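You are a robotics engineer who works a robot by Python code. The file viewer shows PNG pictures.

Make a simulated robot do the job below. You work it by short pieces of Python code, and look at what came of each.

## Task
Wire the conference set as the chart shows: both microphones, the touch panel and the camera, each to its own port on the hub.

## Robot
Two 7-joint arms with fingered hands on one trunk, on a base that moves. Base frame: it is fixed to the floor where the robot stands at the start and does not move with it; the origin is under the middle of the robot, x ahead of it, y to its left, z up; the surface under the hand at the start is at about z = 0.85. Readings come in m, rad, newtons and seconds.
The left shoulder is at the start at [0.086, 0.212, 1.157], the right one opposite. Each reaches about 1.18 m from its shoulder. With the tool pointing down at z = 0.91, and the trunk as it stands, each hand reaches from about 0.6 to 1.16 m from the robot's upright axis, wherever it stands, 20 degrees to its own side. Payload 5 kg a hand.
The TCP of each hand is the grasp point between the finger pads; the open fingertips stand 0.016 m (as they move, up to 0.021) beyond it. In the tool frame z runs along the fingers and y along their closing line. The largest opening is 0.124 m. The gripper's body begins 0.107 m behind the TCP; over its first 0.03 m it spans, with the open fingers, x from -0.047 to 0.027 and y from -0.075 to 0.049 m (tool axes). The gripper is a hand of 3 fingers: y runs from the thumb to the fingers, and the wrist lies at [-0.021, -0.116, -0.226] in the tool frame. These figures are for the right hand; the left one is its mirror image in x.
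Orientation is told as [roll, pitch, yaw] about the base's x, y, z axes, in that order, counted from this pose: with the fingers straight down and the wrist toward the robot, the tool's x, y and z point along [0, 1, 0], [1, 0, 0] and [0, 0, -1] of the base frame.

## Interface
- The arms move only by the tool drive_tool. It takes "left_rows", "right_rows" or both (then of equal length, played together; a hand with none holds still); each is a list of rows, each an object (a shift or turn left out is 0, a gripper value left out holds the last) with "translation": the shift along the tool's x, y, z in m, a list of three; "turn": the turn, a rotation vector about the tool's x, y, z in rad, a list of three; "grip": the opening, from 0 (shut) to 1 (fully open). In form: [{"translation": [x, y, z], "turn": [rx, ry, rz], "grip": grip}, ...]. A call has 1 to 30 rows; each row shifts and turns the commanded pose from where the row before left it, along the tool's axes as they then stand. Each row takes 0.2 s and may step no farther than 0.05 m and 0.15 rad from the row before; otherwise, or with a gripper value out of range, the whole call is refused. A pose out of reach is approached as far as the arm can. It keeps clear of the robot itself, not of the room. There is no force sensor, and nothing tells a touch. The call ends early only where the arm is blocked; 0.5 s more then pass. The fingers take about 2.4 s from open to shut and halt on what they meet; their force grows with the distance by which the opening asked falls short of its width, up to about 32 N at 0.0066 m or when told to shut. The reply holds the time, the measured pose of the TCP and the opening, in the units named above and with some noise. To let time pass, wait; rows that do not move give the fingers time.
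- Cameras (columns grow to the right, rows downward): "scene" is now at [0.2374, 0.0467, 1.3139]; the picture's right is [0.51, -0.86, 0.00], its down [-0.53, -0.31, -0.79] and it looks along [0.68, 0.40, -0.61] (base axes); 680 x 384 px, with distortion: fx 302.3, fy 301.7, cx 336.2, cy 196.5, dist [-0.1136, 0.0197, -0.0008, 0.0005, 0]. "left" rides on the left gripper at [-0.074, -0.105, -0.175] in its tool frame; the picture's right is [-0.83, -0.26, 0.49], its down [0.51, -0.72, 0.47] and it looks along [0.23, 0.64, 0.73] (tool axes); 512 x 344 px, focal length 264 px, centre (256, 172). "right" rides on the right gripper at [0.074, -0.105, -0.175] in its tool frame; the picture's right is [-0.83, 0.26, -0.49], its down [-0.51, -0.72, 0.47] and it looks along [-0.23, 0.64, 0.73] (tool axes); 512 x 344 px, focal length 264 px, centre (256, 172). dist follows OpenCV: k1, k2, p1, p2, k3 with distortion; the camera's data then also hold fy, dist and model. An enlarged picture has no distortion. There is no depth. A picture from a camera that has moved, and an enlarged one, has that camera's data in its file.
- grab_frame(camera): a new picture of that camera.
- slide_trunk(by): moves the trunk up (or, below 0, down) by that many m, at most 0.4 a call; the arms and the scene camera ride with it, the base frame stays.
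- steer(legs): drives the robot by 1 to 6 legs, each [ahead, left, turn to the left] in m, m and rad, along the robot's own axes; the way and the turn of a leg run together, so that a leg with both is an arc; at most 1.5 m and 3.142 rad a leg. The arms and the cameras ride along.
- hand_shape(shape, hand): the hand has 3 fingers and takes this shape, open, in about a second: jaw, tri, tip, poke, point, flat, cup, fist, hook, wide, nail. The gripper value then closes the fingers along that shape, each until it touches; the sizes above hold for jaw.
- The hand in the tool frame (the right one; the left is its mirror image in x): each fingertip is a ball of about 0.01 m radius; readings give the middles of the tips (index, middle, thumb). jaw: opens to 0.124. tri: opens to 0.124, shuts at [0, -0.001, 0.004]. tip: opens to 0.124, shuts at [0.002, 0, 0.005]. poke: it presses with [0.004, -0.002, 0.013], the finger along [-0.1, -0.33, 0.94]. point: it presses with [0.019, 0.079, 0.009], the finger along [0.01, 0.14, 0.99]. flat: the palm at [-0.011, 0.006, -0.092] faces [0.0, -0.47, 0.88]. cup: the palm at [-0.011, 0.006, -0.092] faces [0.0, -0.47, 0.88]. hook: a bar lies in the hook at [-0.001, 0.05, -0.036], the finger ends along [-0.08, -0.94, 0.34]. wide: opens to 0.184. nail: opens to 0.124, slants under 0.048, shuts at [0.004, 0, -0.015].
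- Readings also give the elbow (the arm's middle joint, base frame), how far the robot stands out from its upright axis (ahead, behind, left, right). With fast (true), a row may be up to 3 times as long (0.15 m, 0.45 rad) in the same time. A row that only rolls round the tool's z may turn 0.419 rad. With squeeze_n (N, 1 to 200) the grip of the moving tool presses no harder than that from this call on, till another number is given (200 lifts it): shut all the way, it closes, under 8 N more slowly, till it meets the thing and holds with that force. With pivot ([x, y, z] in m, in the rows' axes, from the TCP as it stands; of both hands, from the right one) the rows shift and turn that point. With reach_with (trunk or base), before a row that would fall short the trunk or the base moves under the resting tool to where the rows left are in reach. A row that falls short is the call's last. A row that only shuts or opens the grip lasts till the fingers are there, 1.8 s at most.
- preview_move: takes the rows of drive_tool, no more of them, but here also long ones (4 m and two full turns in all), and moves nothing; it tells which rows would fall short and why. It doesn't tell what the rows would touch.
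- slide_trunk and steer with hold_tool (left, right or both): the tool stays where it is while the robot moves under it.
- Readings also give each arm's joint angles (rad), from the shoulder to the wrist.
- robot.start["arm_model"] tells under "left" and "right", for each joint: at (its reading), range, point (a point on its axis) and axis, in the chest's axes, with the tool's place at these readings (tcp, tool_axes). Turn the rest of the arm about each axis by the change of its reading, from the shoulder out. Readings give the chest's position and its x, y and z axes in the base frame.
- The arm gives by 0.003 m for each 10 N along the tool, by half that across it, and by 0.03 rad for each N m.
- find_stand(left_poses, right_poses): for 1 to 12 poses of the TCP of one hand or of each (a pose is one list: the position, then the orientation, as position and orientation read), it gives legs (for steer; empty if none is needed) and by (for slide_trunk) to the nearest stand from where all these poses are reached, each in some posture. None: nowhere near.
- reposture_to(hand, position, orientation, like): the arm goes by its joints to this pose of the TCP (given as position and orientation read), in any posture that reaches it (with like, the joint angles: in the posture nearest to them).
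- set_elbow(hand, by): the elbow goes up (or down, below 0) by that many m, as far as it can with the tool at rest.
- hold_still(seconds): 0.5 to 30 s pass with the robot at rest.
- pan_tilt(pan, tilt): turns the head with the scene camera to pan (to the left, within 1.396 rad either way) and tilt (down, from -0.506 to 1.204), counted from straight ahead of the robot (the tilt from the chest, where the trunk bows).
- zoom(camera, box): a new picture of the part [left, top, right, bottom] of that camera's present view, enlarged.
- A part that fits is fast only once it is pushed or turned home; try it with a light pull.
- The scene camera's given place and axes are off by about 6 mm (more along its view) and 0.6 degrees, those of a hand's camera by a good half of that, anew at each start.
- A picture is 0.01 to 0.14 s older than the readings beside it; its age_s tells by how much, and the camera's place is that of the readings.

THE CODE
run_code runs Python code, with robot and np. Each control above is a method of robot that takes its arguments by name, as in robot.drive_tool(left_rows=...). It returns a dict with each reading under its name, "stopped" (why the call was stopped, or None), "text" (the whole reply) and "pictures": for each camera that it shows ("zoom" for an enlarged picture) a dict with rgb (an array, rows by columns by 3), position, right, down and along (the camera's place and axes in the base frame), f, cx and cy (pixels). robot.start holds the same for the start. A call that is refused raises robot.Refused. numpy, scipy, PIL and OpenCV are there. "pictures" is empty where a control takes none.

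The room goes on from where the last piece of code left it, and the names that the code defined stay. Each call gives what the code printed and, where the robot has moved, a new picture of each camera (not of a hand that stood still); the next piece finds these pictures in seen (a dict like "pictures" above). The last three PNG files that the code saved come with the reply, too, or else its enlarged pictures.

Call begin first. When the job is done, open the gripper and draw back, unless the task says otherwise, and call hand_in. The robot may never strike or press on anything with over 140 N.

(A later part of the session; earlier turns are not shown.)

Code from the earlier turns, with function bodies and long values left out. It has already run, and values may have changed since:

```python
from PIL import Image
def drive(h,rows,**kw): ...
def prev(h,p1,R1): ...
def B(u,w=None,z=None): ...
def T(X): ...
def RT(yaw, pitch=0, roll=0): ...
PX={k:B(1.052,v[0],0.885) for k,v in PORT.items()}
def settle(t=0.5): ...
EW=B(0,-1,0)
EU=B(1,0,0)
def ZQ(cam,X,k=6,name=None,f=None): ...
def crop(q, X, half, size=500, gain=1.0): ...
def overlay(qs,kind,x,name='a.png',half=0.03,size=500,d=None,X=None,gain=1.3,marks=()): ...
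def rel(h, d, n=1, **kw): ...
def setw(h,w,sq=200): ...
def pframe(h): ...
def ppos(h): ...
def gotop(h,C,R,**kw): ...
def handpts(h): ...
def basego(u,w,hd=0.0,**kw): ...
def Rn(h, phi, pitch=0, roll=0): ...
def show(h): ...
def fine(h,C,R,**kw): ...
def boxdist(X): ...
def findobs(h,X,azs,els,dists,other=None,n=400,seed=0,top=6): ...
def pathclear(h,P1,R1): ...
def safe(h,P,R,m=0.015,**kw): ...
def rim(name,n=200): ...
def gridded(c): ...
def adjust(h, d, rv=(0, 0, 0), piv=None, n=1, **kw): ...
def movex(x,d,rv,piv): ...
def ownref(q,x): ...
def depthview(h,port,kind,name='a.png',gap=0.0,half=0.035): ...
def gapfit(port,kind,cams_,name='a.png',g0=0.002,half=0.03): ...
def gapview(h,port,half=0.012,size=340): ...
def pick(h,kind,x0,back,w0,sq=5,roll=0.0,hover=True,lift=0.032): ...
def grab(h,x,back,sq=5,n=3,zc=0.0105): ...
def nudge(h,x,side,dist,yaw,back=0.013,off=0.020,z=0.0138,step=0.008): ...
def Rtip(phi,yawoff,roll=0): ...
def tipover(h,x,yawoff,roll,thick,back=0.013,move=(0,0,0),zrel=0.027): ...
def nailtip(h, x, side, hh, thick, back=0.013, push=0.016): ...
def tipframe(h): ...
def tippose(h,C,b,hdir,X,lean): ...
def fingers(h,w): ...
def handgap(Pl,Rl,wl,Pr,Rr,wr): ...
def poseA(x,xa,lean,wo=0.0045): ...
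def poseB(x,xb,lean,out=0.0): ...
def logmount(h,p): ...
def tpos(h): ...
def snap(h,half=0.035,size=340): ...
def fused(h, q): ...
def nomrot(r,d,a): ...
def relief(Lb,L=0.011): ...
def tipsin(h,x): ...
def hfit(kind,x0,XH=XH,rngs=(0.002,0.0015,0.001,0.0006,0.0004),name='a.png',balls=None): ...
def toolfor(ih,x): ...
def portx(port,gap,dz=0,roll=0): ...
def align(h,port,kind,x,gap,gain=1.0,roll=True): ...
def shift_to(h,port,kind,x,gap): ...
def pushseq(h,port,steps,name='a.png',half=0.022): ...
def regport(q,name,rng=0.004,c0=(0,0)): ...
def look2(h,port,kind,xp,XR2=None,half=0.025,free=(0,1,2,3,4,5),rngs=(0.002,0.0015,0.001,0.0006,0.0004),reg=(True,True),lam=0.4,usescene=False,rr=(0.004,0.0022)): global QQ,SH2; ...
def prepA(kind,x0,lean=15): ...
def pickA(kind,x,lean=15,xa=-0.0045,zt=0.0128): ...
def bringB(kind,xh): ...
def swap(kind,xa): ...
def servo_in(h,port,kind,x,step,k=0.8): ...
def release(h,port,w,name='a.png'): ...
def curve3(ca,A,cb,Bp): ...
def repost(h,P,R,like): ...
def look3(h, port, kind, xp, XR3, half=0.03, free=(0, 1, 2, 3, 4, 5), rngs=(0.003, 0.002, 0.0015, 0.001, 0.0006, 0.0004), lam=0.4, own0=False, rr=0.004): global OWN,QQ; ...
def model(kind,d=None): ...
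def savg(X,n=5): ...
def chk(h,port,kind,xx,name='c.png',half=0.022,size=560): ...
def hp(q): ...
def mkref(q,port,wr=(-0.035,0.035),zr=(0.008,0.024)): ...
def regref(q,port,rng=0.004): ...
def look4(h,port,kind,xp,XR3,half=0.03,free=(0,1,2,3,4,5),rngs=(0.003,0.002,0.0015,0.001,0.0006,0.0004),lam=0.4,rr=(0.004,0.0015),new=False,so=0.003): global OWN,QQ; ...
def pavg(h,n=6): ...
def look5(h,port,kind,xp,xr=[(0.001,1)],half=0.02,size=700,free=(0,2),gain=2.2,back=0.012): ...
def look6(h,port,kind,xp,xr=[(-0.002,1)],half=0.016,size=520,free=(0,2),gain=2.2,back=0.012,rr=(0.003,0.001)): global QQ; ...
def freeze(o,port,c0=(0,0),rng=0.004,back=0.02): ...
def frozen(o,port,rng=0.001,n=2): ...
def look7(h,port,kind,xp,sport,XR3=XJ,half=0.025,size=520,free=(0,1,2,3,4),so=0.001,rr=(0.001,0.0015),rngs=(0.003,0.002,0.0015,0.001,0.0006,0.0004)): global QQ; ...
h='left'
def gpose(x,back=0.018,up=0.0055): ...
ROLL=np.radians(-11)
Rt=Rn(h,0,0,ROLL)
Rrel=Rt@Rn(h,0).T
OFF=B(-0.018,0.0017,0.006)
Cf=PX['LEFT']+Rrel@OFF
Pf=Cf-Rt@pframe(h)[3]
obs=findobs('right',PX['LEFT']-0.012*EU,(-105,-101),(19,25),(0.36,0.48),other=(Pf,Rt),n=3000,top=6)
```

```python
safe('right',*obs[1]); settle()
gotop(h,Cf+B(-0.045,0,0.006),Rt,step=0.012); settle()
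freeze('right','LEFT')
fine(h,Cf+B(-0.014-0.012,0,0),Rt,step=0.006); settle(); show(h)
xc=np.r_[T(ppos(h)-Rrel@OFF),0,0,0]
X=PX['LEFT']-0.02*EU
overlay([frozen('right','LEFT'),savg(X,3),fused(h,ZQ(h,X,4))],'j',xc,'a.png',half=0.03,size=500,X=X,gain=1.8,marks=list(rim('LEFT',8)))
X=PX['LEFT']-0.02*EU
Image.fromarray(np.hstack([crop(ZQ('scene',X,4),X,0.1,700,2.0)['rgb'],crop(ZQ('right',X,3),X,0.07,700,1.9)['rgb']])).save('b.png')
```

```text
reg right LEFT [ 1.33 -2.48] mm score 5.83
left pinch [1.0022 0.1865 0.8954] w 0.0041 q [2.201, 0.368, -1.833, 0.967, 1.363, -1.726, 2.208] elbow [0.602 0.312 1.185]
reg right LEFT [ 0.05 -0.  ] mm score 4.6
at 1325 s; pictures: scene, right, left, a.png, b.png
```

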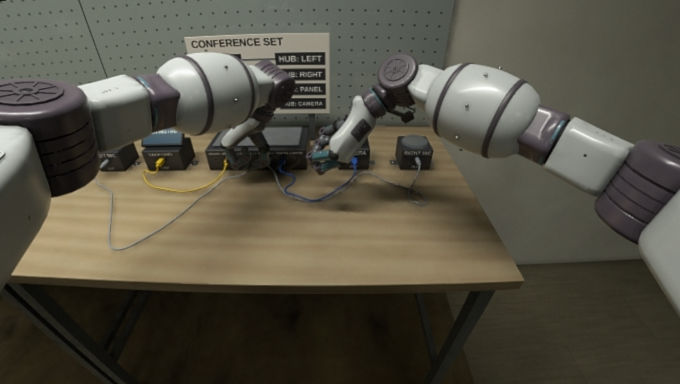

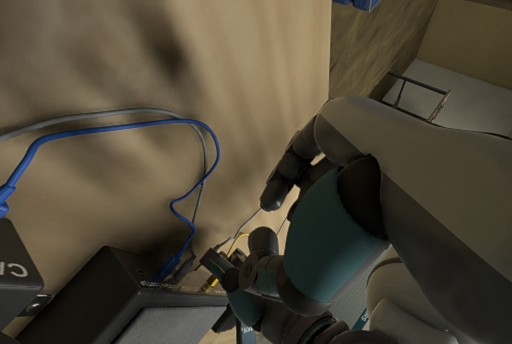

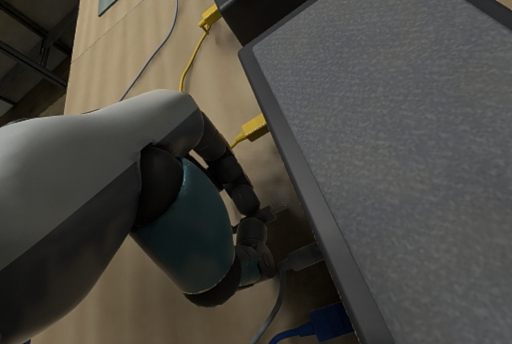

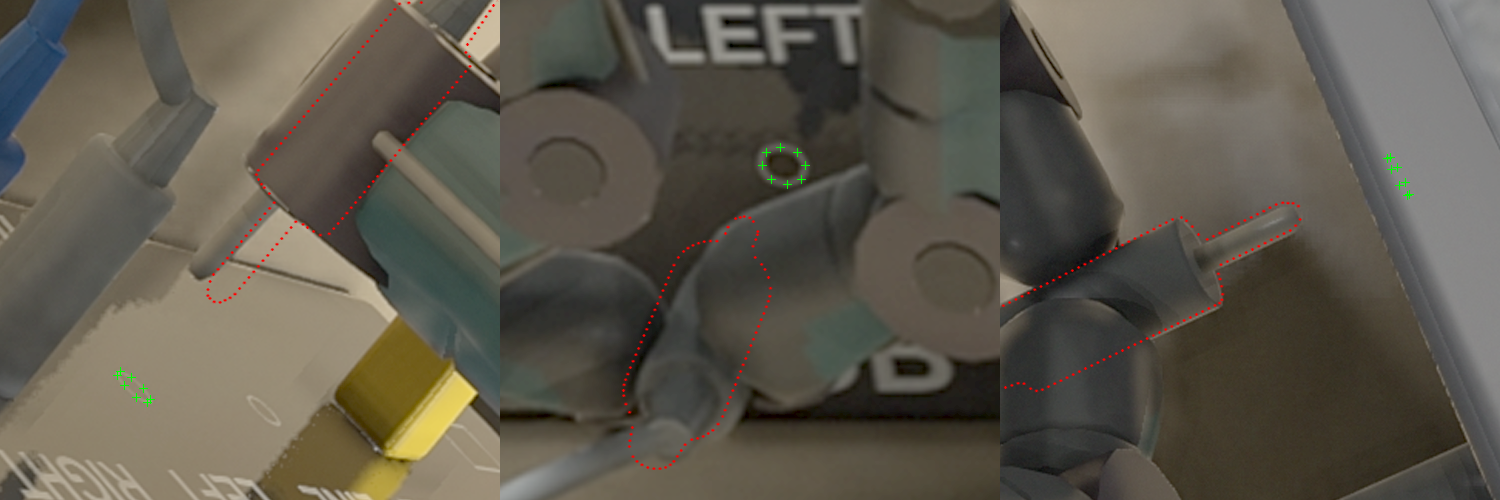

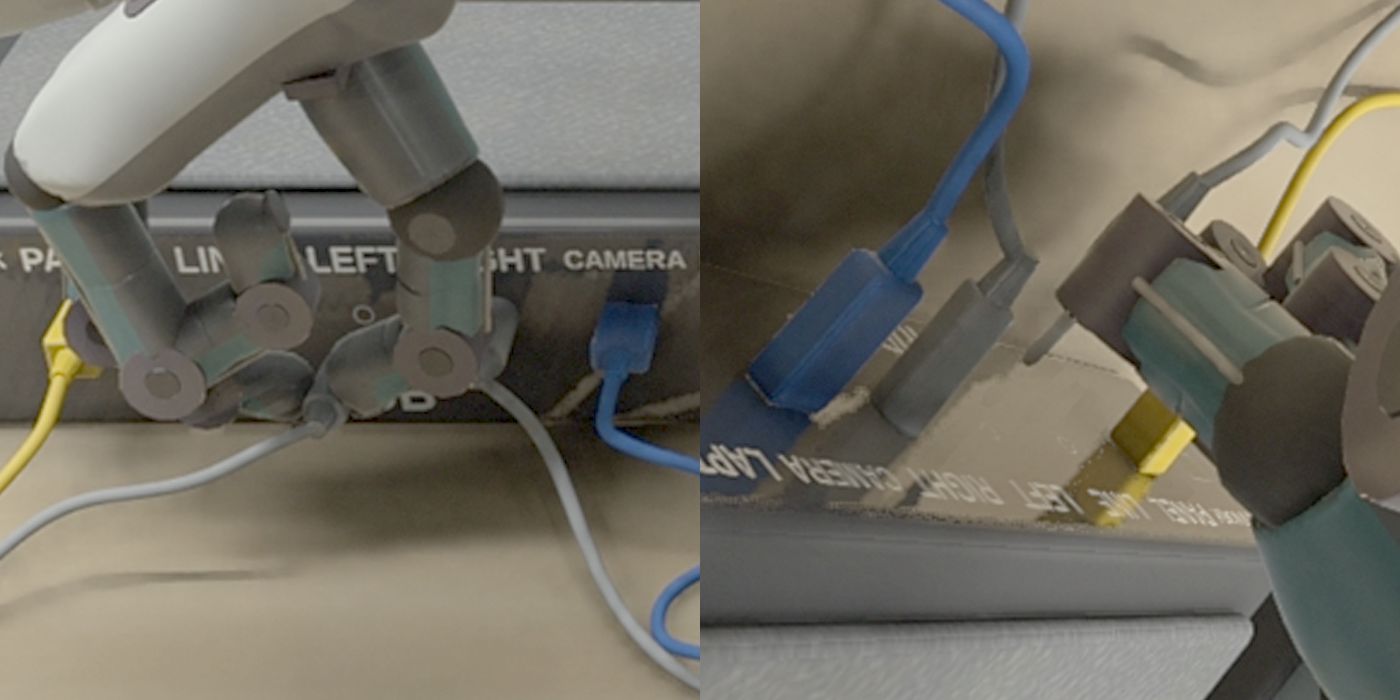

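```python
xc[2]-=0.002; xc[0]-=0.0005; xc[1]-=0.001; xc[4]=0.07
xc=look7(h,'LEFT','j',xc,['LEFT'],XR3=[[(0.002,1),(-1,-0.03)],[(-1,-0.027)],[(-0.008,1)]])
```

```text
reg right LEFT [ 0.05 -0.  ] mm score 4.81
reg scene LEFT [-0.23 -0.13] mm score 5.83
fit [1.0217 0.1838 0.8869] deg [1.9 5.  0. ] n [104, 14, 116] inl [0.96, 0.86, 0.93] shift mm [[-0.0, 0.0], [-0.0, -0.0], [-2.14, 0.26]]
tip-port mm [-11.21   2.56  -4.7 ] pinch-plug [-19.6   2.8   8.5]
at 1325 s; pictures: a.png
```

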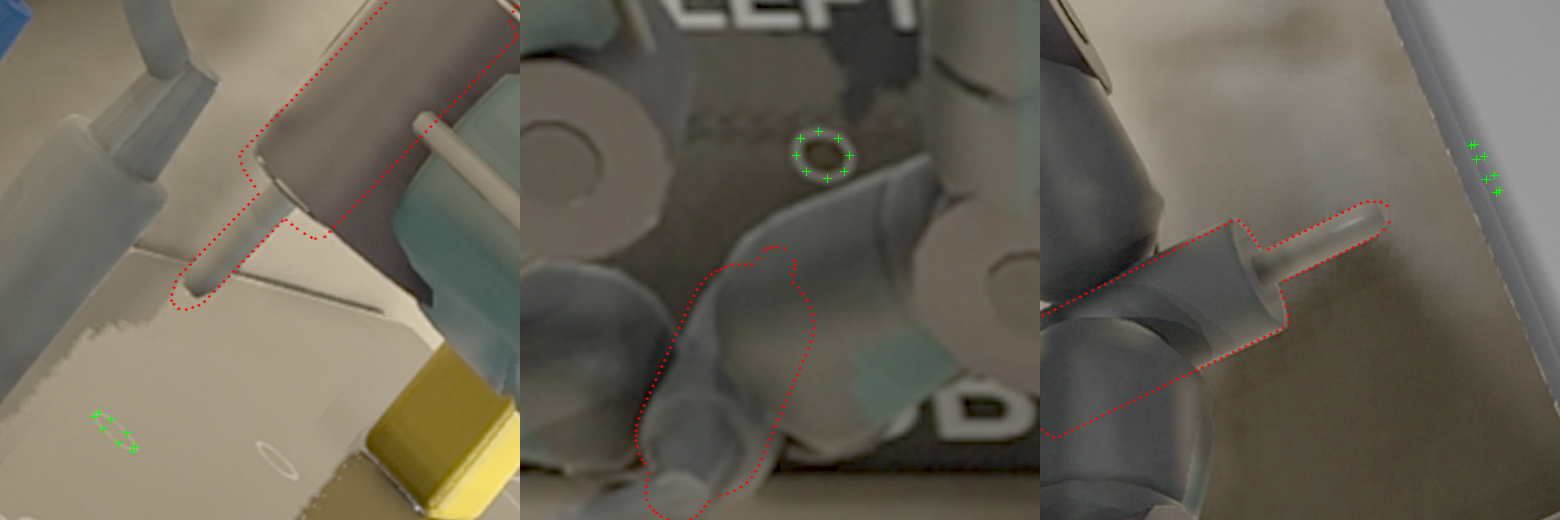

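```python
xc[0]-=0.002; xc[2]+=0.0002
XL=[[(0.001,1),(-1,-0.03)],[(-1,-0.027)],[(-0.008,1)]]
xc=look7(h,'LEFT','j',xc,['LEFT'],XR3=XL,rngs=(0.0015,0.001,0.0006,0.0004))
```

```text
reg right LEFT [ 0.05 -0.  ] mm score 4.8
reg scene LEFT [-0.23 -0.13] mm score 5.82
fit [1.0201 0.1836 0.8871] deg [2.7 5.6 0. ] n [105, 12, 119] inl [0.86, 0.67, 0.95] shift mm [[-0.0, -0.01], [-0.0, -0.01], [-0.77, -0.43]]
tip-port mm [-12.82   2.59  -4.58] pinch-plug [-18.    2.9   8.3]
at 1325 s; pictures: a.png
```

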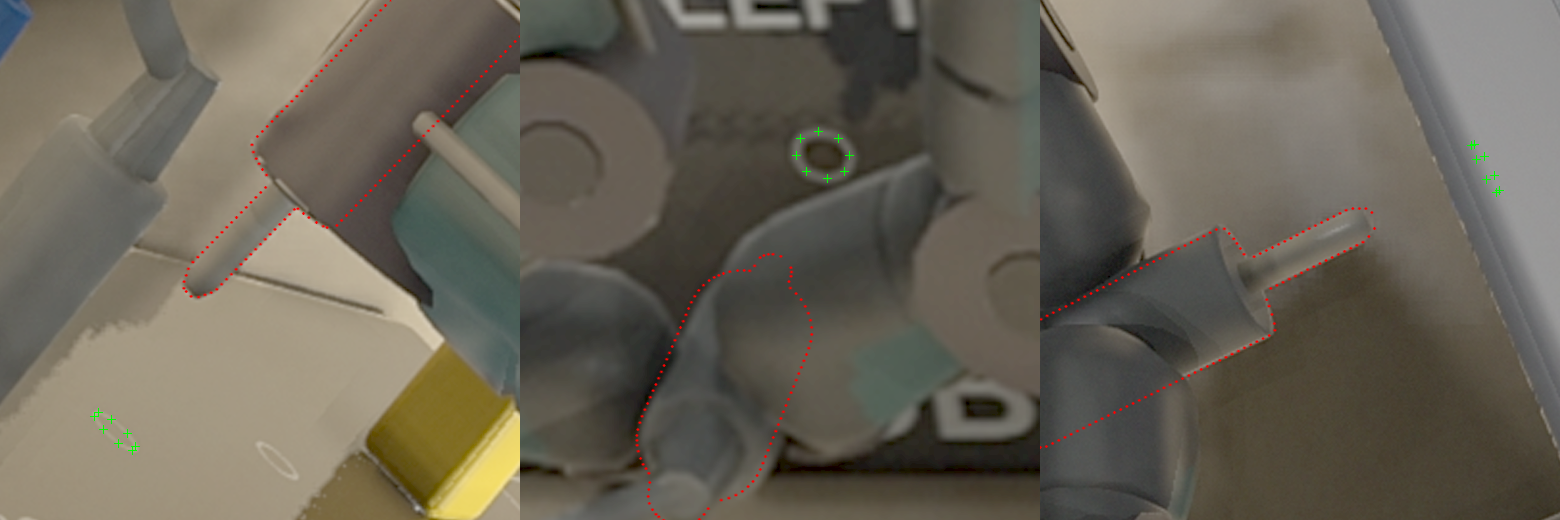

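```python
xc=align(h,'LEFT','j',xc,0.006,gain=0.9)
xc=look7(h,'LEFT','j',xc,['LEFT'],XR3=XL,rngs=(0.002,0.0015,0.001,0.0006,0.0004))
```

```text
reg right LEFT [ 0.09 -0.  ] mm score 5.52
reg scene LEFT [-0.43 -0.23] mm score 5.76
fit [1.0269 0.1812 0.8903] deg [-0.7 -0.1 -0. ] n [103, 20, 123] inl [0.97, 0.85, 0.93] shift mm [[0.0, 0.0], [0.0, 0.01], [-0.56, 1.04]]
tip-port mm [-5.97 -0.61 -0.04] pinch-plug [-19.1   2.9   5. ]
at 1327 s; pictures: scene, left, a.png
```

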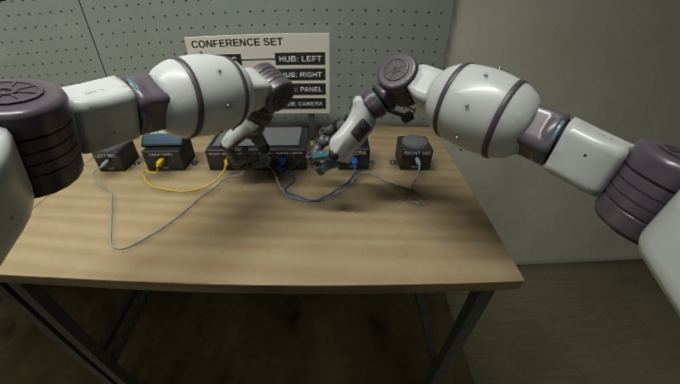

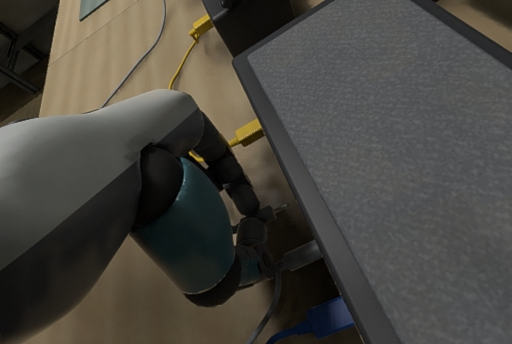

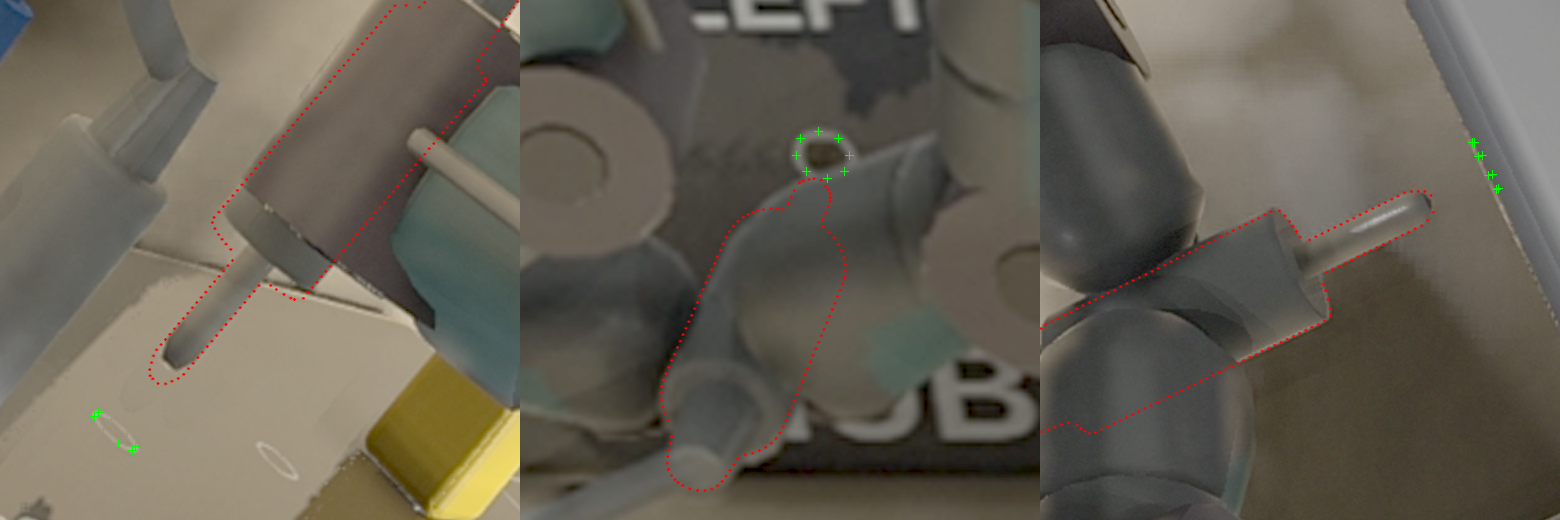

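```python
xc[0]-=0.0018
XL=[[(-0.003,1)],[(-1,-0.027)],[(-0.008,1)]]
xc=look7(h,'LEFT','j',xc,['LEFT'],XR3=XL,rngs=(0.001,0.0006,0.0004))
xc=shift_to(h,'LEFT','j',xc,0.003)
xc=look7(h,'LEFT','j',xc,['LEFT'],XR3=XL,rngs=(0.002,0.0015,0.001,0.0006,0.0004),half=0.022)
```

```text
reg right LEFT [ 0.09 -0.  ] mm score 5.55
reg scene LEFT [-0.43 -0.23] mm score 5.72
fit [1.0252 0.1812 0.8904] deg [-0.1  0.6 -0. ] n [107, 19, 124] inl [1.0, 0.84, 0.93] shift mm [[0.0, -0.0], [-0.0, -0.0], [0.95, 0.35]]
tip-port mm [-7.63 -0.45 -0.13] pinch-plug [-17.5   2.9   4.9]
reg right LEFT [0.14 0.05] mm score 3.45
reg scene LEFT [-0.13  0.26] mm score 2.25
fit [1.03   0.183  0.8905] deg [ 0.3  0.9 -0. ] n [107, 16, 120] inl [0.99, 0.94, 0.93] shift mm [[-0.0, -0.0], [-0.0, -0.0], [0.21, -0.05]]
tip-port mm [-2.89  1.41 -0.06] pinch-plug [-17.7   2.8   6.7]
at 1329 s; pictures: scene, left, a.png
```

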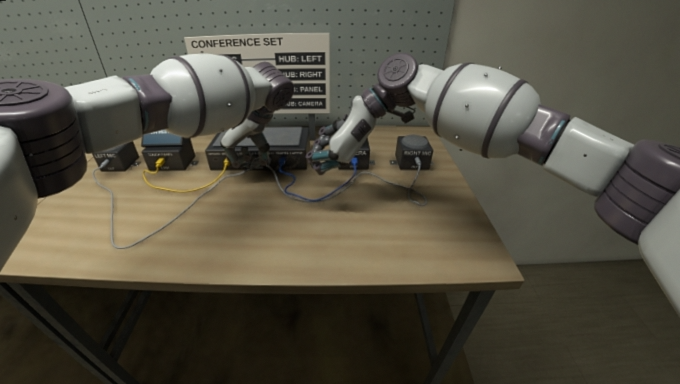

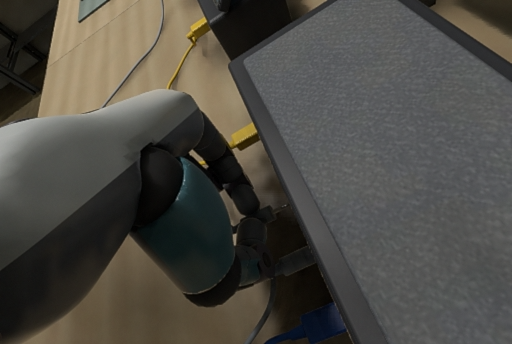

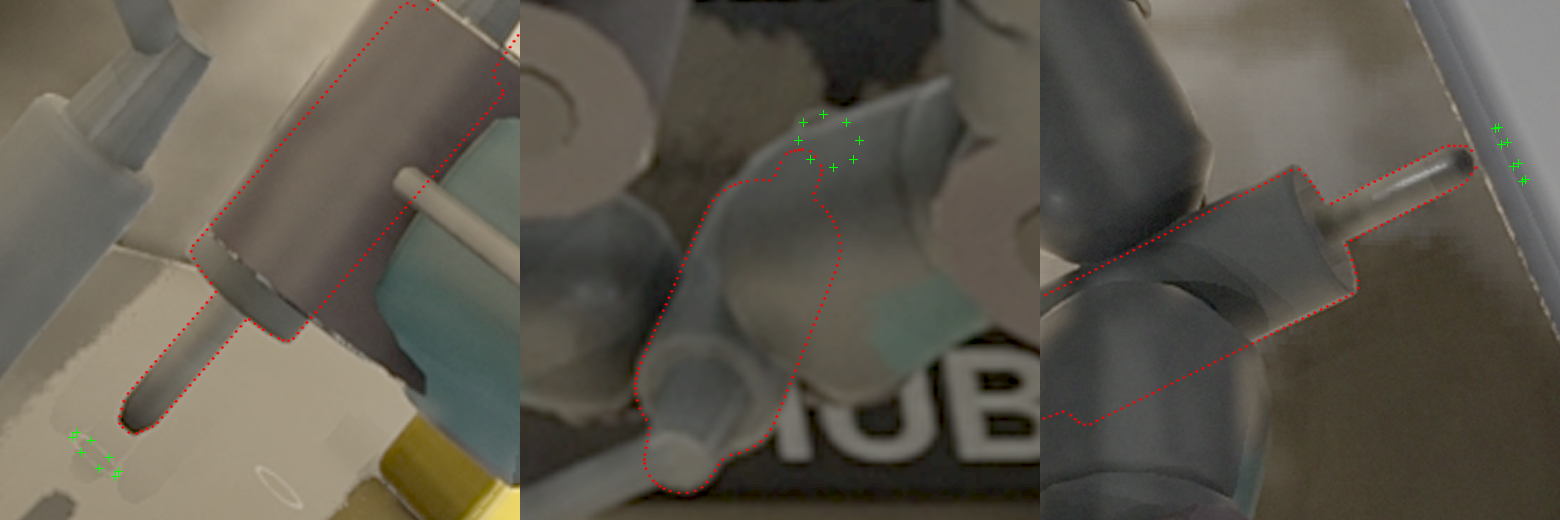

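```python
d_=np.array([0.0007,-0.0012,0.0]); adjust(h,d_,n=2); settle(); xc[:3]+=d_
xc=look7(h,'LEFT','j',xc,['LAPTOP'],XR3=[[(-0.003,1)],[(-1,-0.027)],[(-0.02,0.008)]],rngs=(0.002,0.0015,0.001,0.0006,0.0004),half=0.022)
```

```text
reg right LEFT [ 0.09 -0.  ] mm score 3.87
reg scene LAPTOP [-0.03 -0.03] mm score 6.0
fit [1.031  0.1807 0.8905] deg [ 0.1  0.5 -0. ] n [105, 19, 130] inl [1.0, 0.95, 0.88] shift mm [[-0.0, 0.0], [-0.0, 0.0], [0.06, -0.36]]
tip-port mm [-1.87 -0.96  0.05] pinch-plug [-17.8   3.4   6.2]
at 1330 s; pictures: scene, a.png
```

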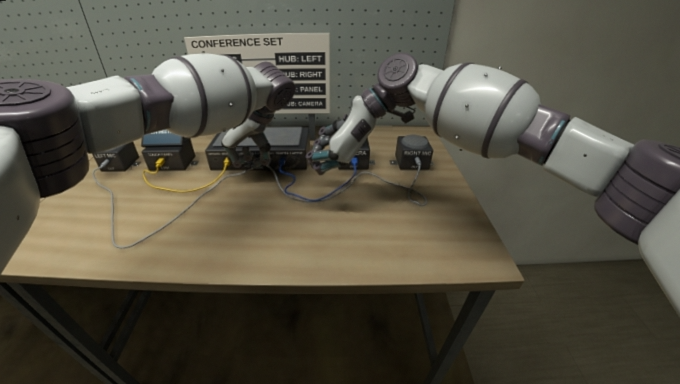

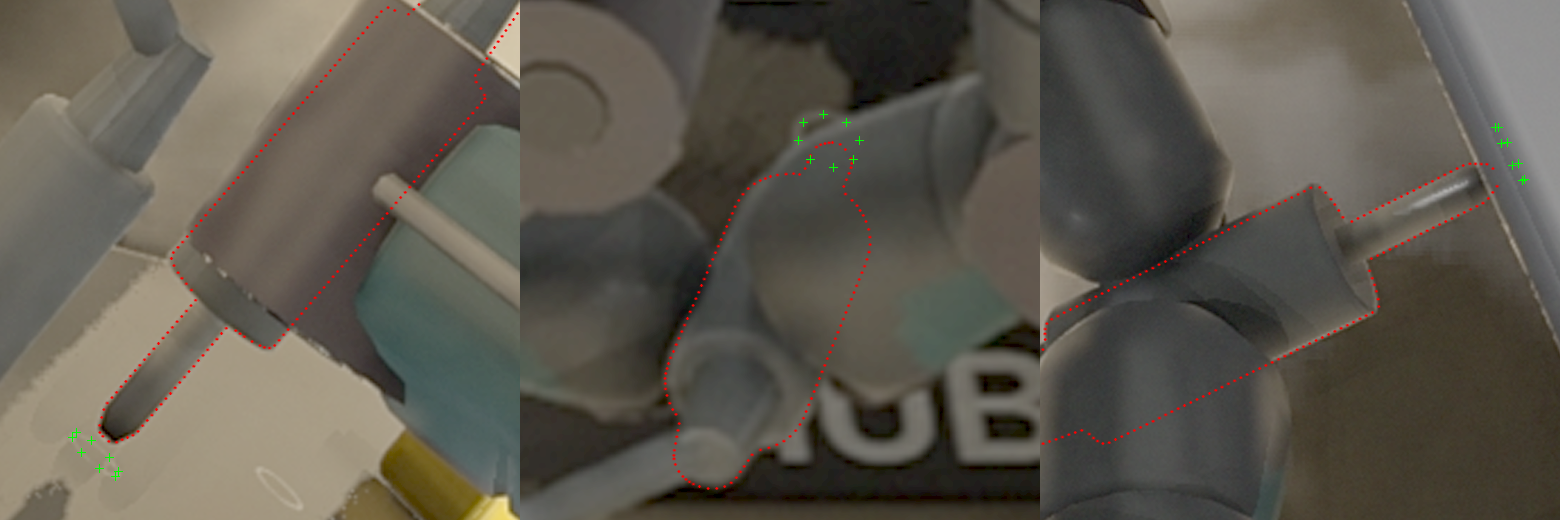

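```python
d_=np.array([0.0003,0.0006,0.0]); adjust(h,d_,n=1); settle(); xc[:3]+=d_
XL2=[[(-0.003,1)],[(-1,-0.027)],[(-0.02,0.008)]]
xc=look7(h,'LEFT','j',xc,['LAPTOP'],XR3=XL2,rngs=(0.002,0.0015,0.001,0.0006,0.0004),half=0.022,rr=(0.0005,0.0015))
```

```text
reg right LEFT [0.02 0.02] mm score 4.13
reg scene LAPTOP [-0.03 -0.03] mm score 6.0
fit [1.0318 0.1806 0.8909] deg [-1.4  0.  -0. ] n [106, 17, 123] inl [0.9, 1.0, 0.81] shift mm [[-0.0, 0.0], [-0.0, 0.0], [-0.39, 0.8]]
tip-port mm [-1.05 -1.37  0.53] pinch-plug [-16.9   2.9   4.9]
at 1331 s; pictures: scene, a.png
```

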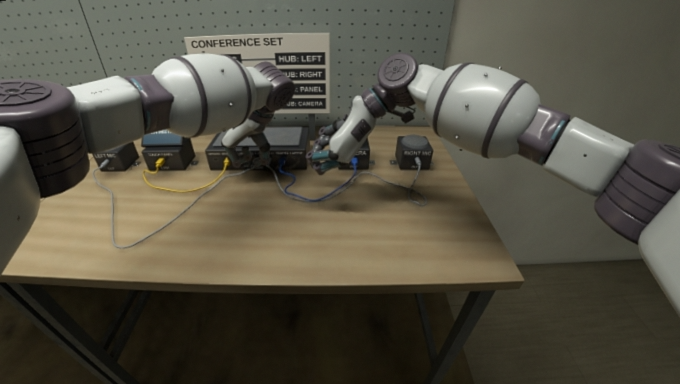

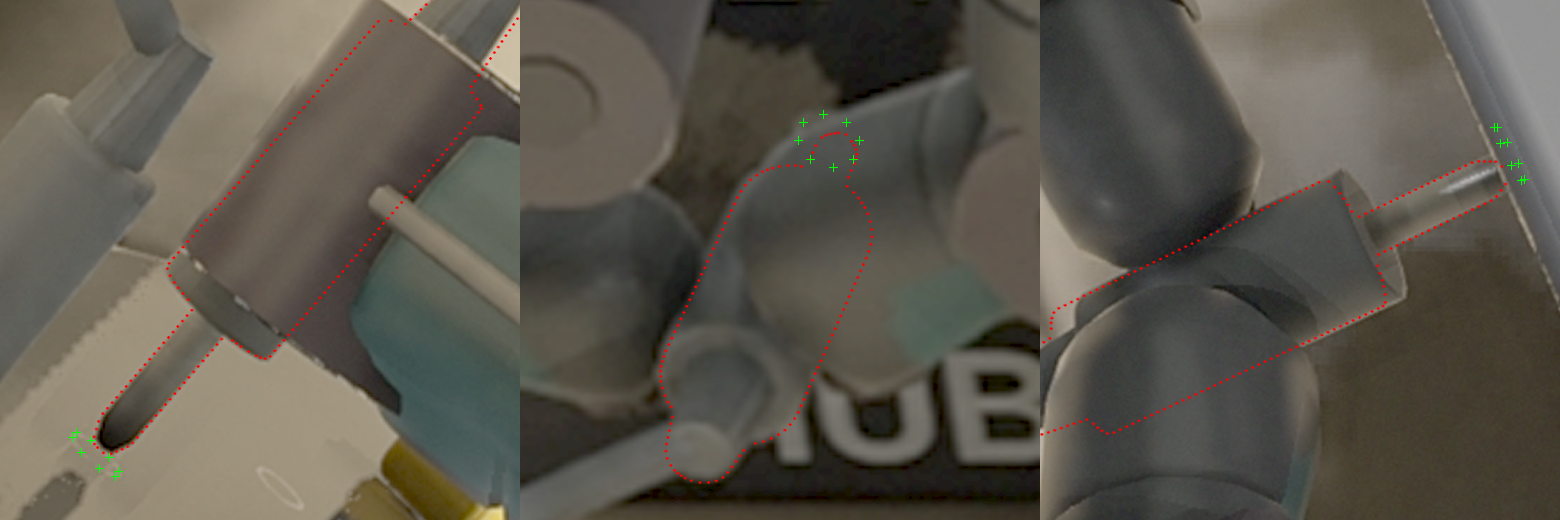

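```python
adjust(h,[0.001,0.0005,-0.0003],n=1)
pushseq(h,'LEFT',[0,0.002,0.002,0.002],half=0.018)
```

```text
0 [1.0168 0.1847 0.8951] 0.0041 [-0.0062, 0.0098, -0.0139] [-0.0032, -0.0151, -0.0163]
0.002 [1.0169 0.1863 0.896 ] 0.0041 [-0.0062, 0.0098, -0.0139] [-0.0032, -0.0151, -0.0163]
0.002 [1.0185 0.1854 0.8951] 0.0041 [-0.0062, 0.0098, -0.0139] [-0.0032, -0.0151, -0.0163]
0.002 [1.0202 0.1853 0.8972] 0.0042 [-0.006, 0.01, -0.0153] [-0.0032, -0.0151, -0.0163]
at 1336 s; pictures: scene, left, a.png
```

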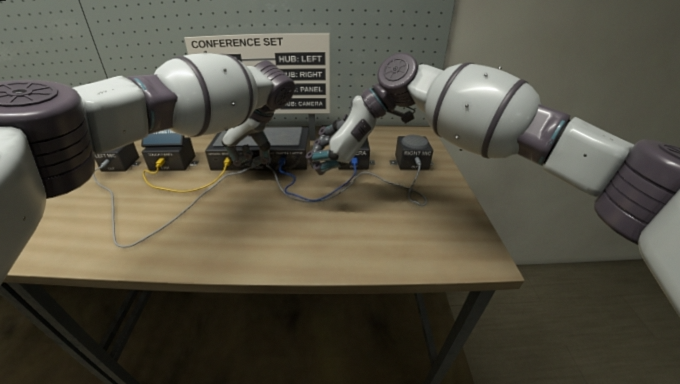

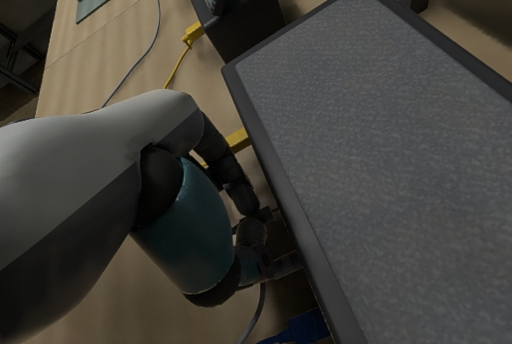

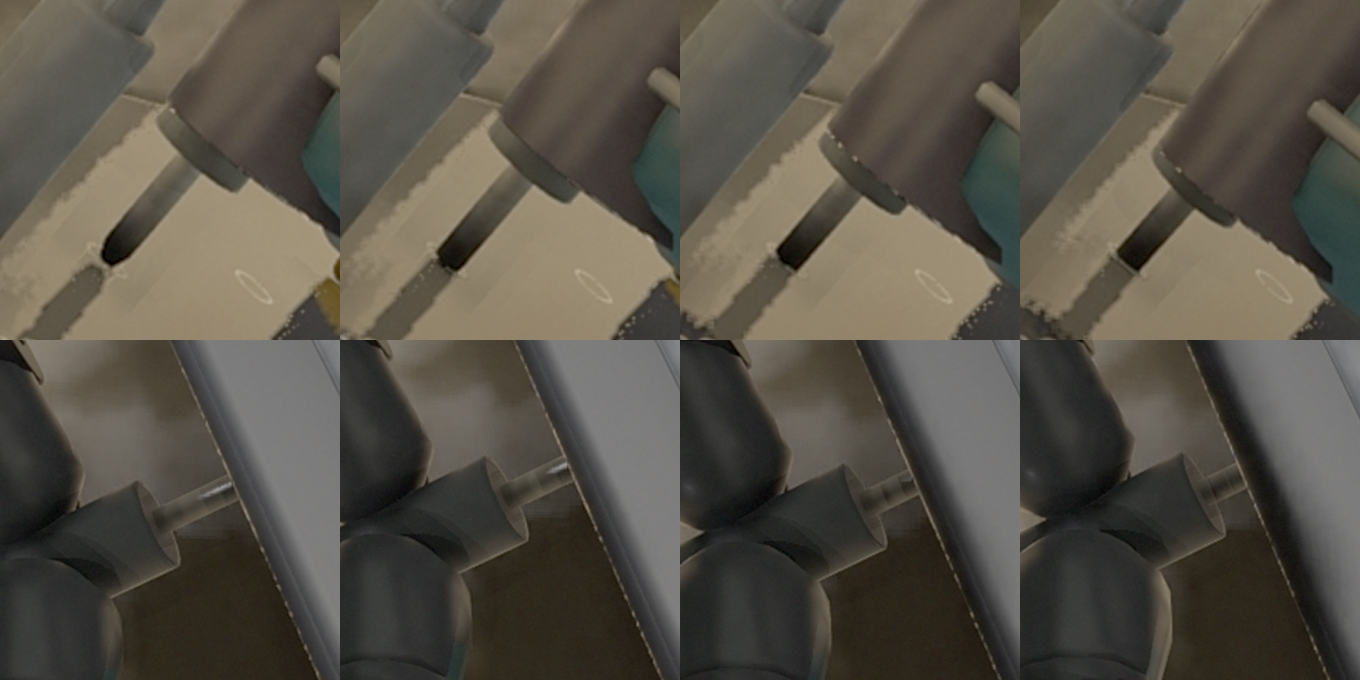

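```python
drive(h,[{'grip':0.0}],squeeze_n=15)
pushseq(h,'LEFT',[0.003,0.003,0.002,0.002,0.002],half=0.018)
```

```text
0.003 [1.0235 0.1857 0.8974] 0.0034 [-0.006, 0.01, -0.0153] [-0.0016, -0.0136, -0.0167]
0.003 [1.0268 0.1856 0.8973] 0.0034 [-0.006, 0.01, -0.0153] [-0.0016, -0.0136, -0.0167]
0.002 [1.0283 0.1855 0.8957] 0.0024 [-0.006, 0.01, -0.0153] [-0.0018, -0.0141, -0.0153]
0.002 [1.0297 0.1842 0.8976] 0.0027 [-0.006, 0.01, -0.0153] [-0.0018, -0.0143, -0.0161]
0.002 [1.0307 0.1849 0.8973] 0.0026 [-0.006, 0.01, -0.0153] [-0.0029, -0.015, -0.0161]
at 1343 s; pictures: scene, left, a.png
```

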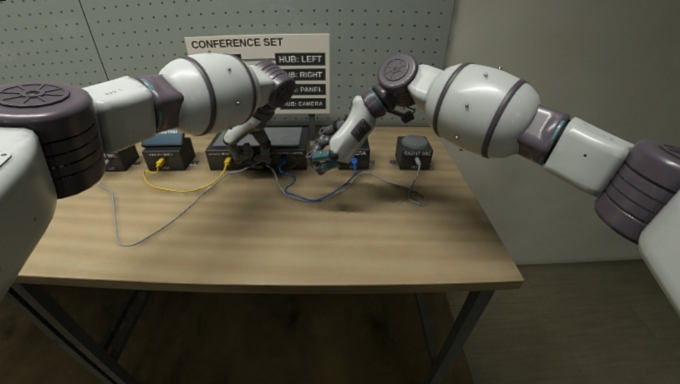

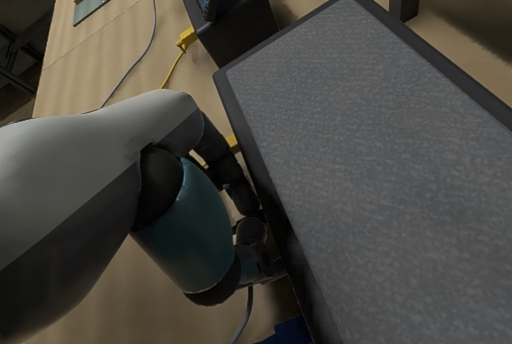

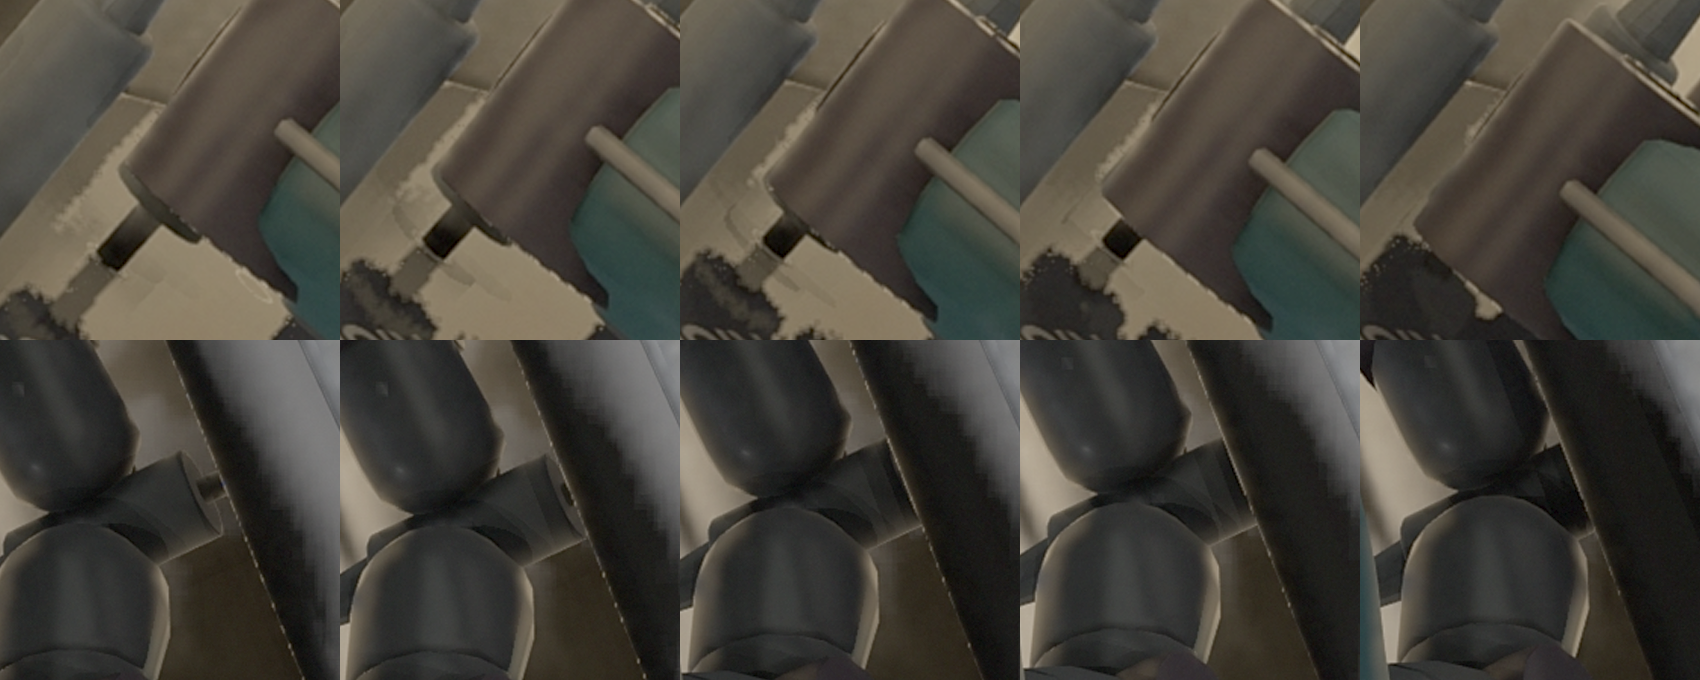

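```python
pushseq(h,'LEFT',[0.002,0.0015,-0.004,-0.003],half=0.018,name='b.png')
setw(h,0.015); show(h); drive(h,[{'translation':[0,0,-0.007]}]*6); settle()
X=PX['LEFT']-0.012*EU+0.012*-EW
Image.fromarray(np.hstack([crop(ZQ('right',X,6),X,0.025,550,1.8)['rgb'],crop(savg(X,3),X,0.04,550,1.9)['rgb'],crop(ZQ('left',X,4),X,0.04,550,1.9)['rgb']])).save('a.png')
```

```text
0.002 [1.0335 0.1857 0.898 ] 0.0026 [-0.006, 0.01, -0.0153] [-0.0029, -0.015, -0.0161]
0.0015 [1.0349 0.1833 0.8961] 0.0029 [-0.006, 0.01, -0.0153] [-0.0029, -0.015, -0.0161]
-0.004 [1.0344 0.1834 0.8959] 0.0024 [-0.006, 0.01, -0.0153] [-0.0029, -0.015, -0.0161]
-0.003 [1.0322 0.1854 0.8972] 0.0027 [-0.006, 0.01, -0.0153] [-0.005, -0.0156, -0.0161]
left pinch [1.03   0.1861 0.8974] w 0.0165 q [2.201, 0.36, -1.84, 0.948, 1.311, -1.639, 2.196] elbow [0.601 0.305 1.181]
at 1353 s; pictures: scene, left, b.png, a.png
```

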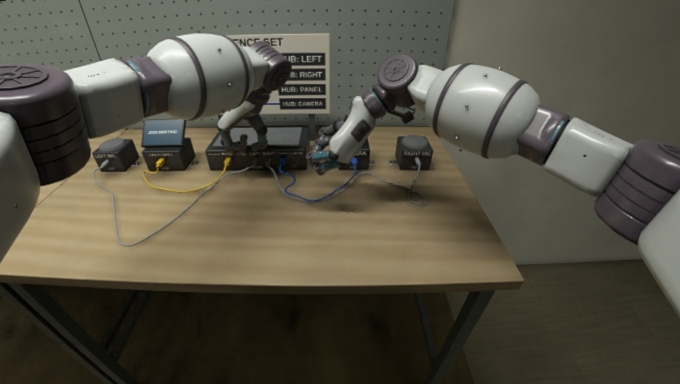

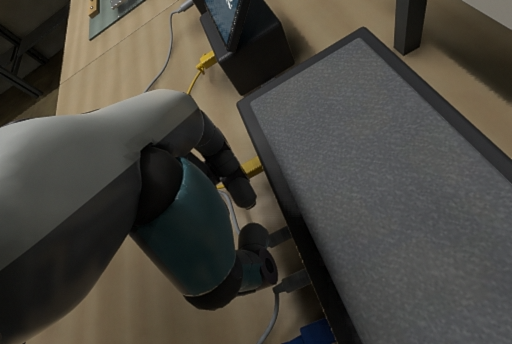

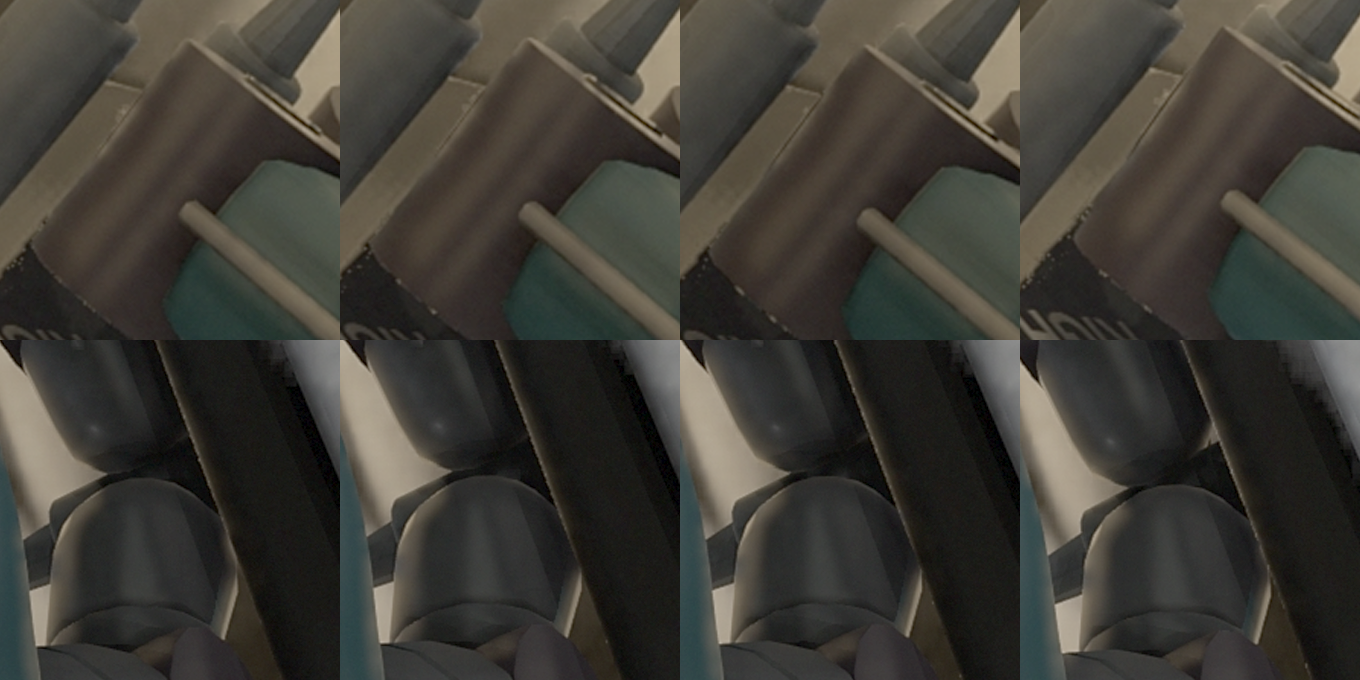

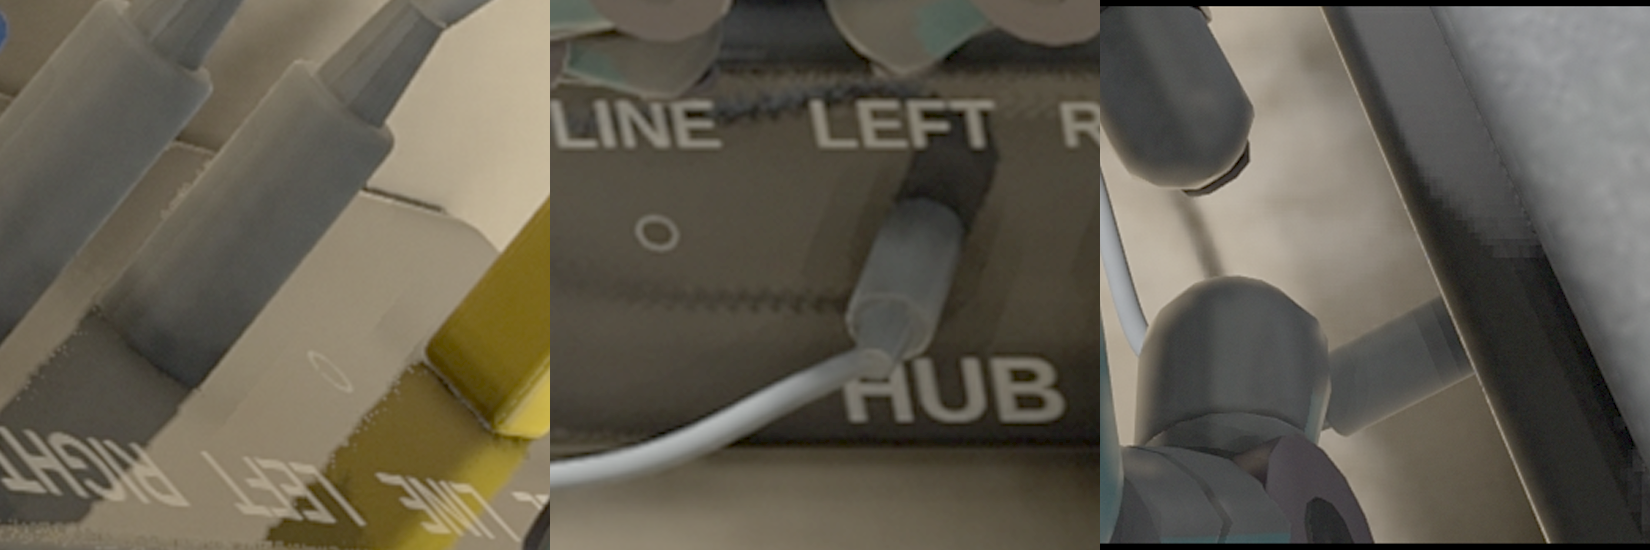

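```python
rel('left',[-0.02,0,0.03],2); rel('left',[-0.06,0.03,0.08],3)
safe('left',B(0.74,0.42,1.14),RT(0.3))
robot.hold_still(seconds=2); settle()
ims=[]
for p_ in ('CAMERA','RIGHT','LEFT','PANEL','TP','LM'):
    X=PX[p_]-0.008*EU; ims.append(crop(ZQ('right',X,6),X,0.02,400,1.6)['rgb'])
Image.fromarray(np.vstack([np.hstack(ims[:3]),np.hstack(ims[3:])])).save('a.png')
```

```text
at 1360 s; pictures: scene, left, a.png
```

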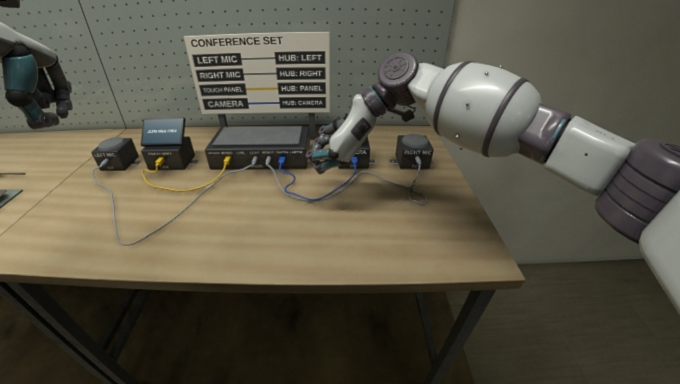

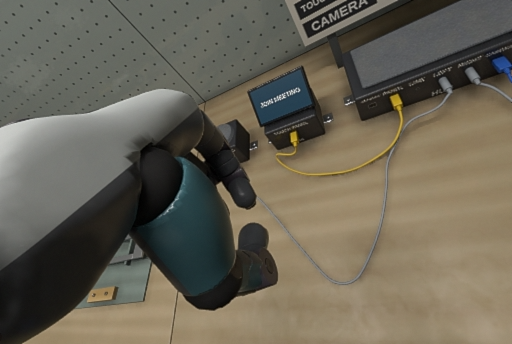

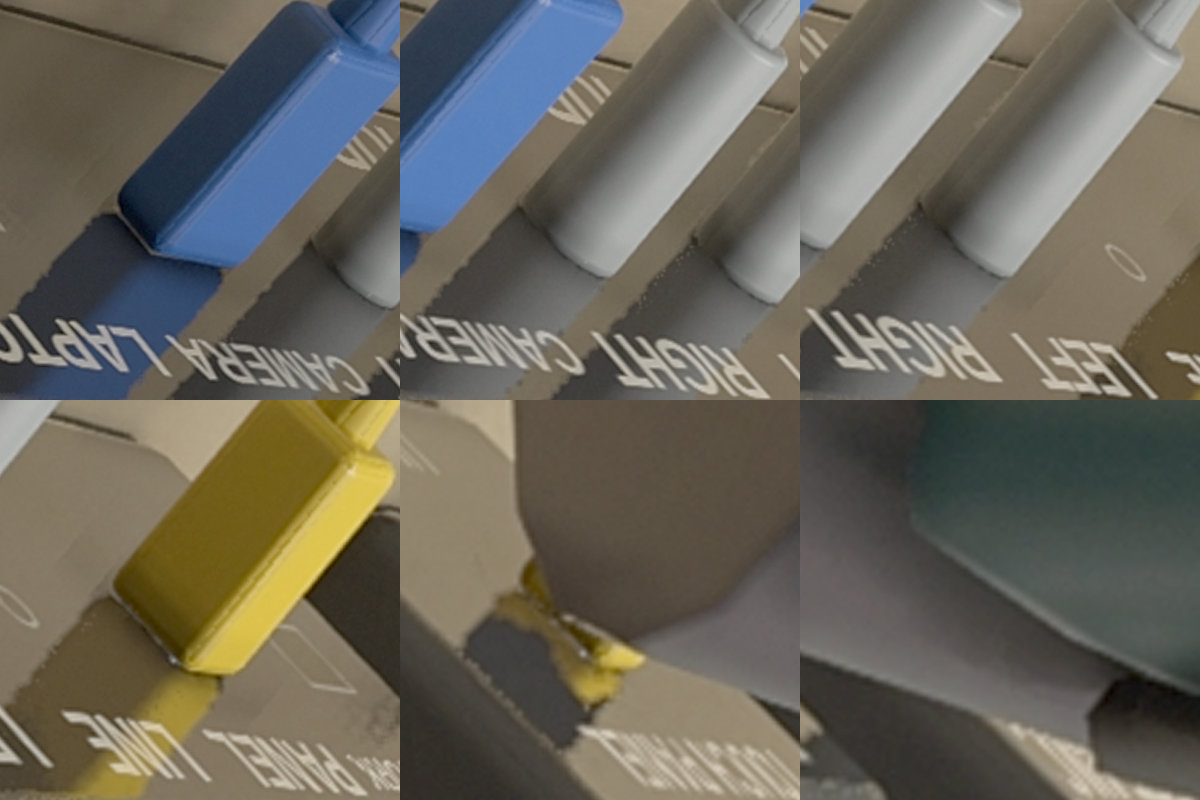

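```python
rel('right',[-0.05,-0.04,0.08],3)
safe('right',B(0.78,-0.42,1.10),RT(0))
obs=findobs('right',PX['RM']-0.012*EU,(-108,-100),(22,32),(0.30,0.40),n=400,top=2)
safe('right',*obs[0]); settle()
ims=[]
for p_ in ('RM','CAM'):
    X=PX[p_]-0.008*EU; ims.append(crop(ZQ('right',X,6),X,0.02,500,1.6)['rgb'])
Image.fromarray(np.hstack(ims)).save('a.png')
```

```text
(np.float64(-103.0), np.float64(26.0), 0.3, array([210., 272.]), -0.85, np.float64(0.051), np.float64(0.736)) [ 0.976 -0.338  0.953] [ 2.32  0.59 -2.23  0.74 -0.15  1.57  0.03] 0.214
(np.float64(-107.0), np.float64(24.0), 0.3, array([211.,  61.]), -0.96, np.float64(0.052), np.float64(0.814)) [ 1.122 -0.422  0.961] [ 1.9   0.6  -0.97  0.63  2.01 -1.12 -2.19] 0.194
at 1373 s; pictures: scene, right, a.png
```

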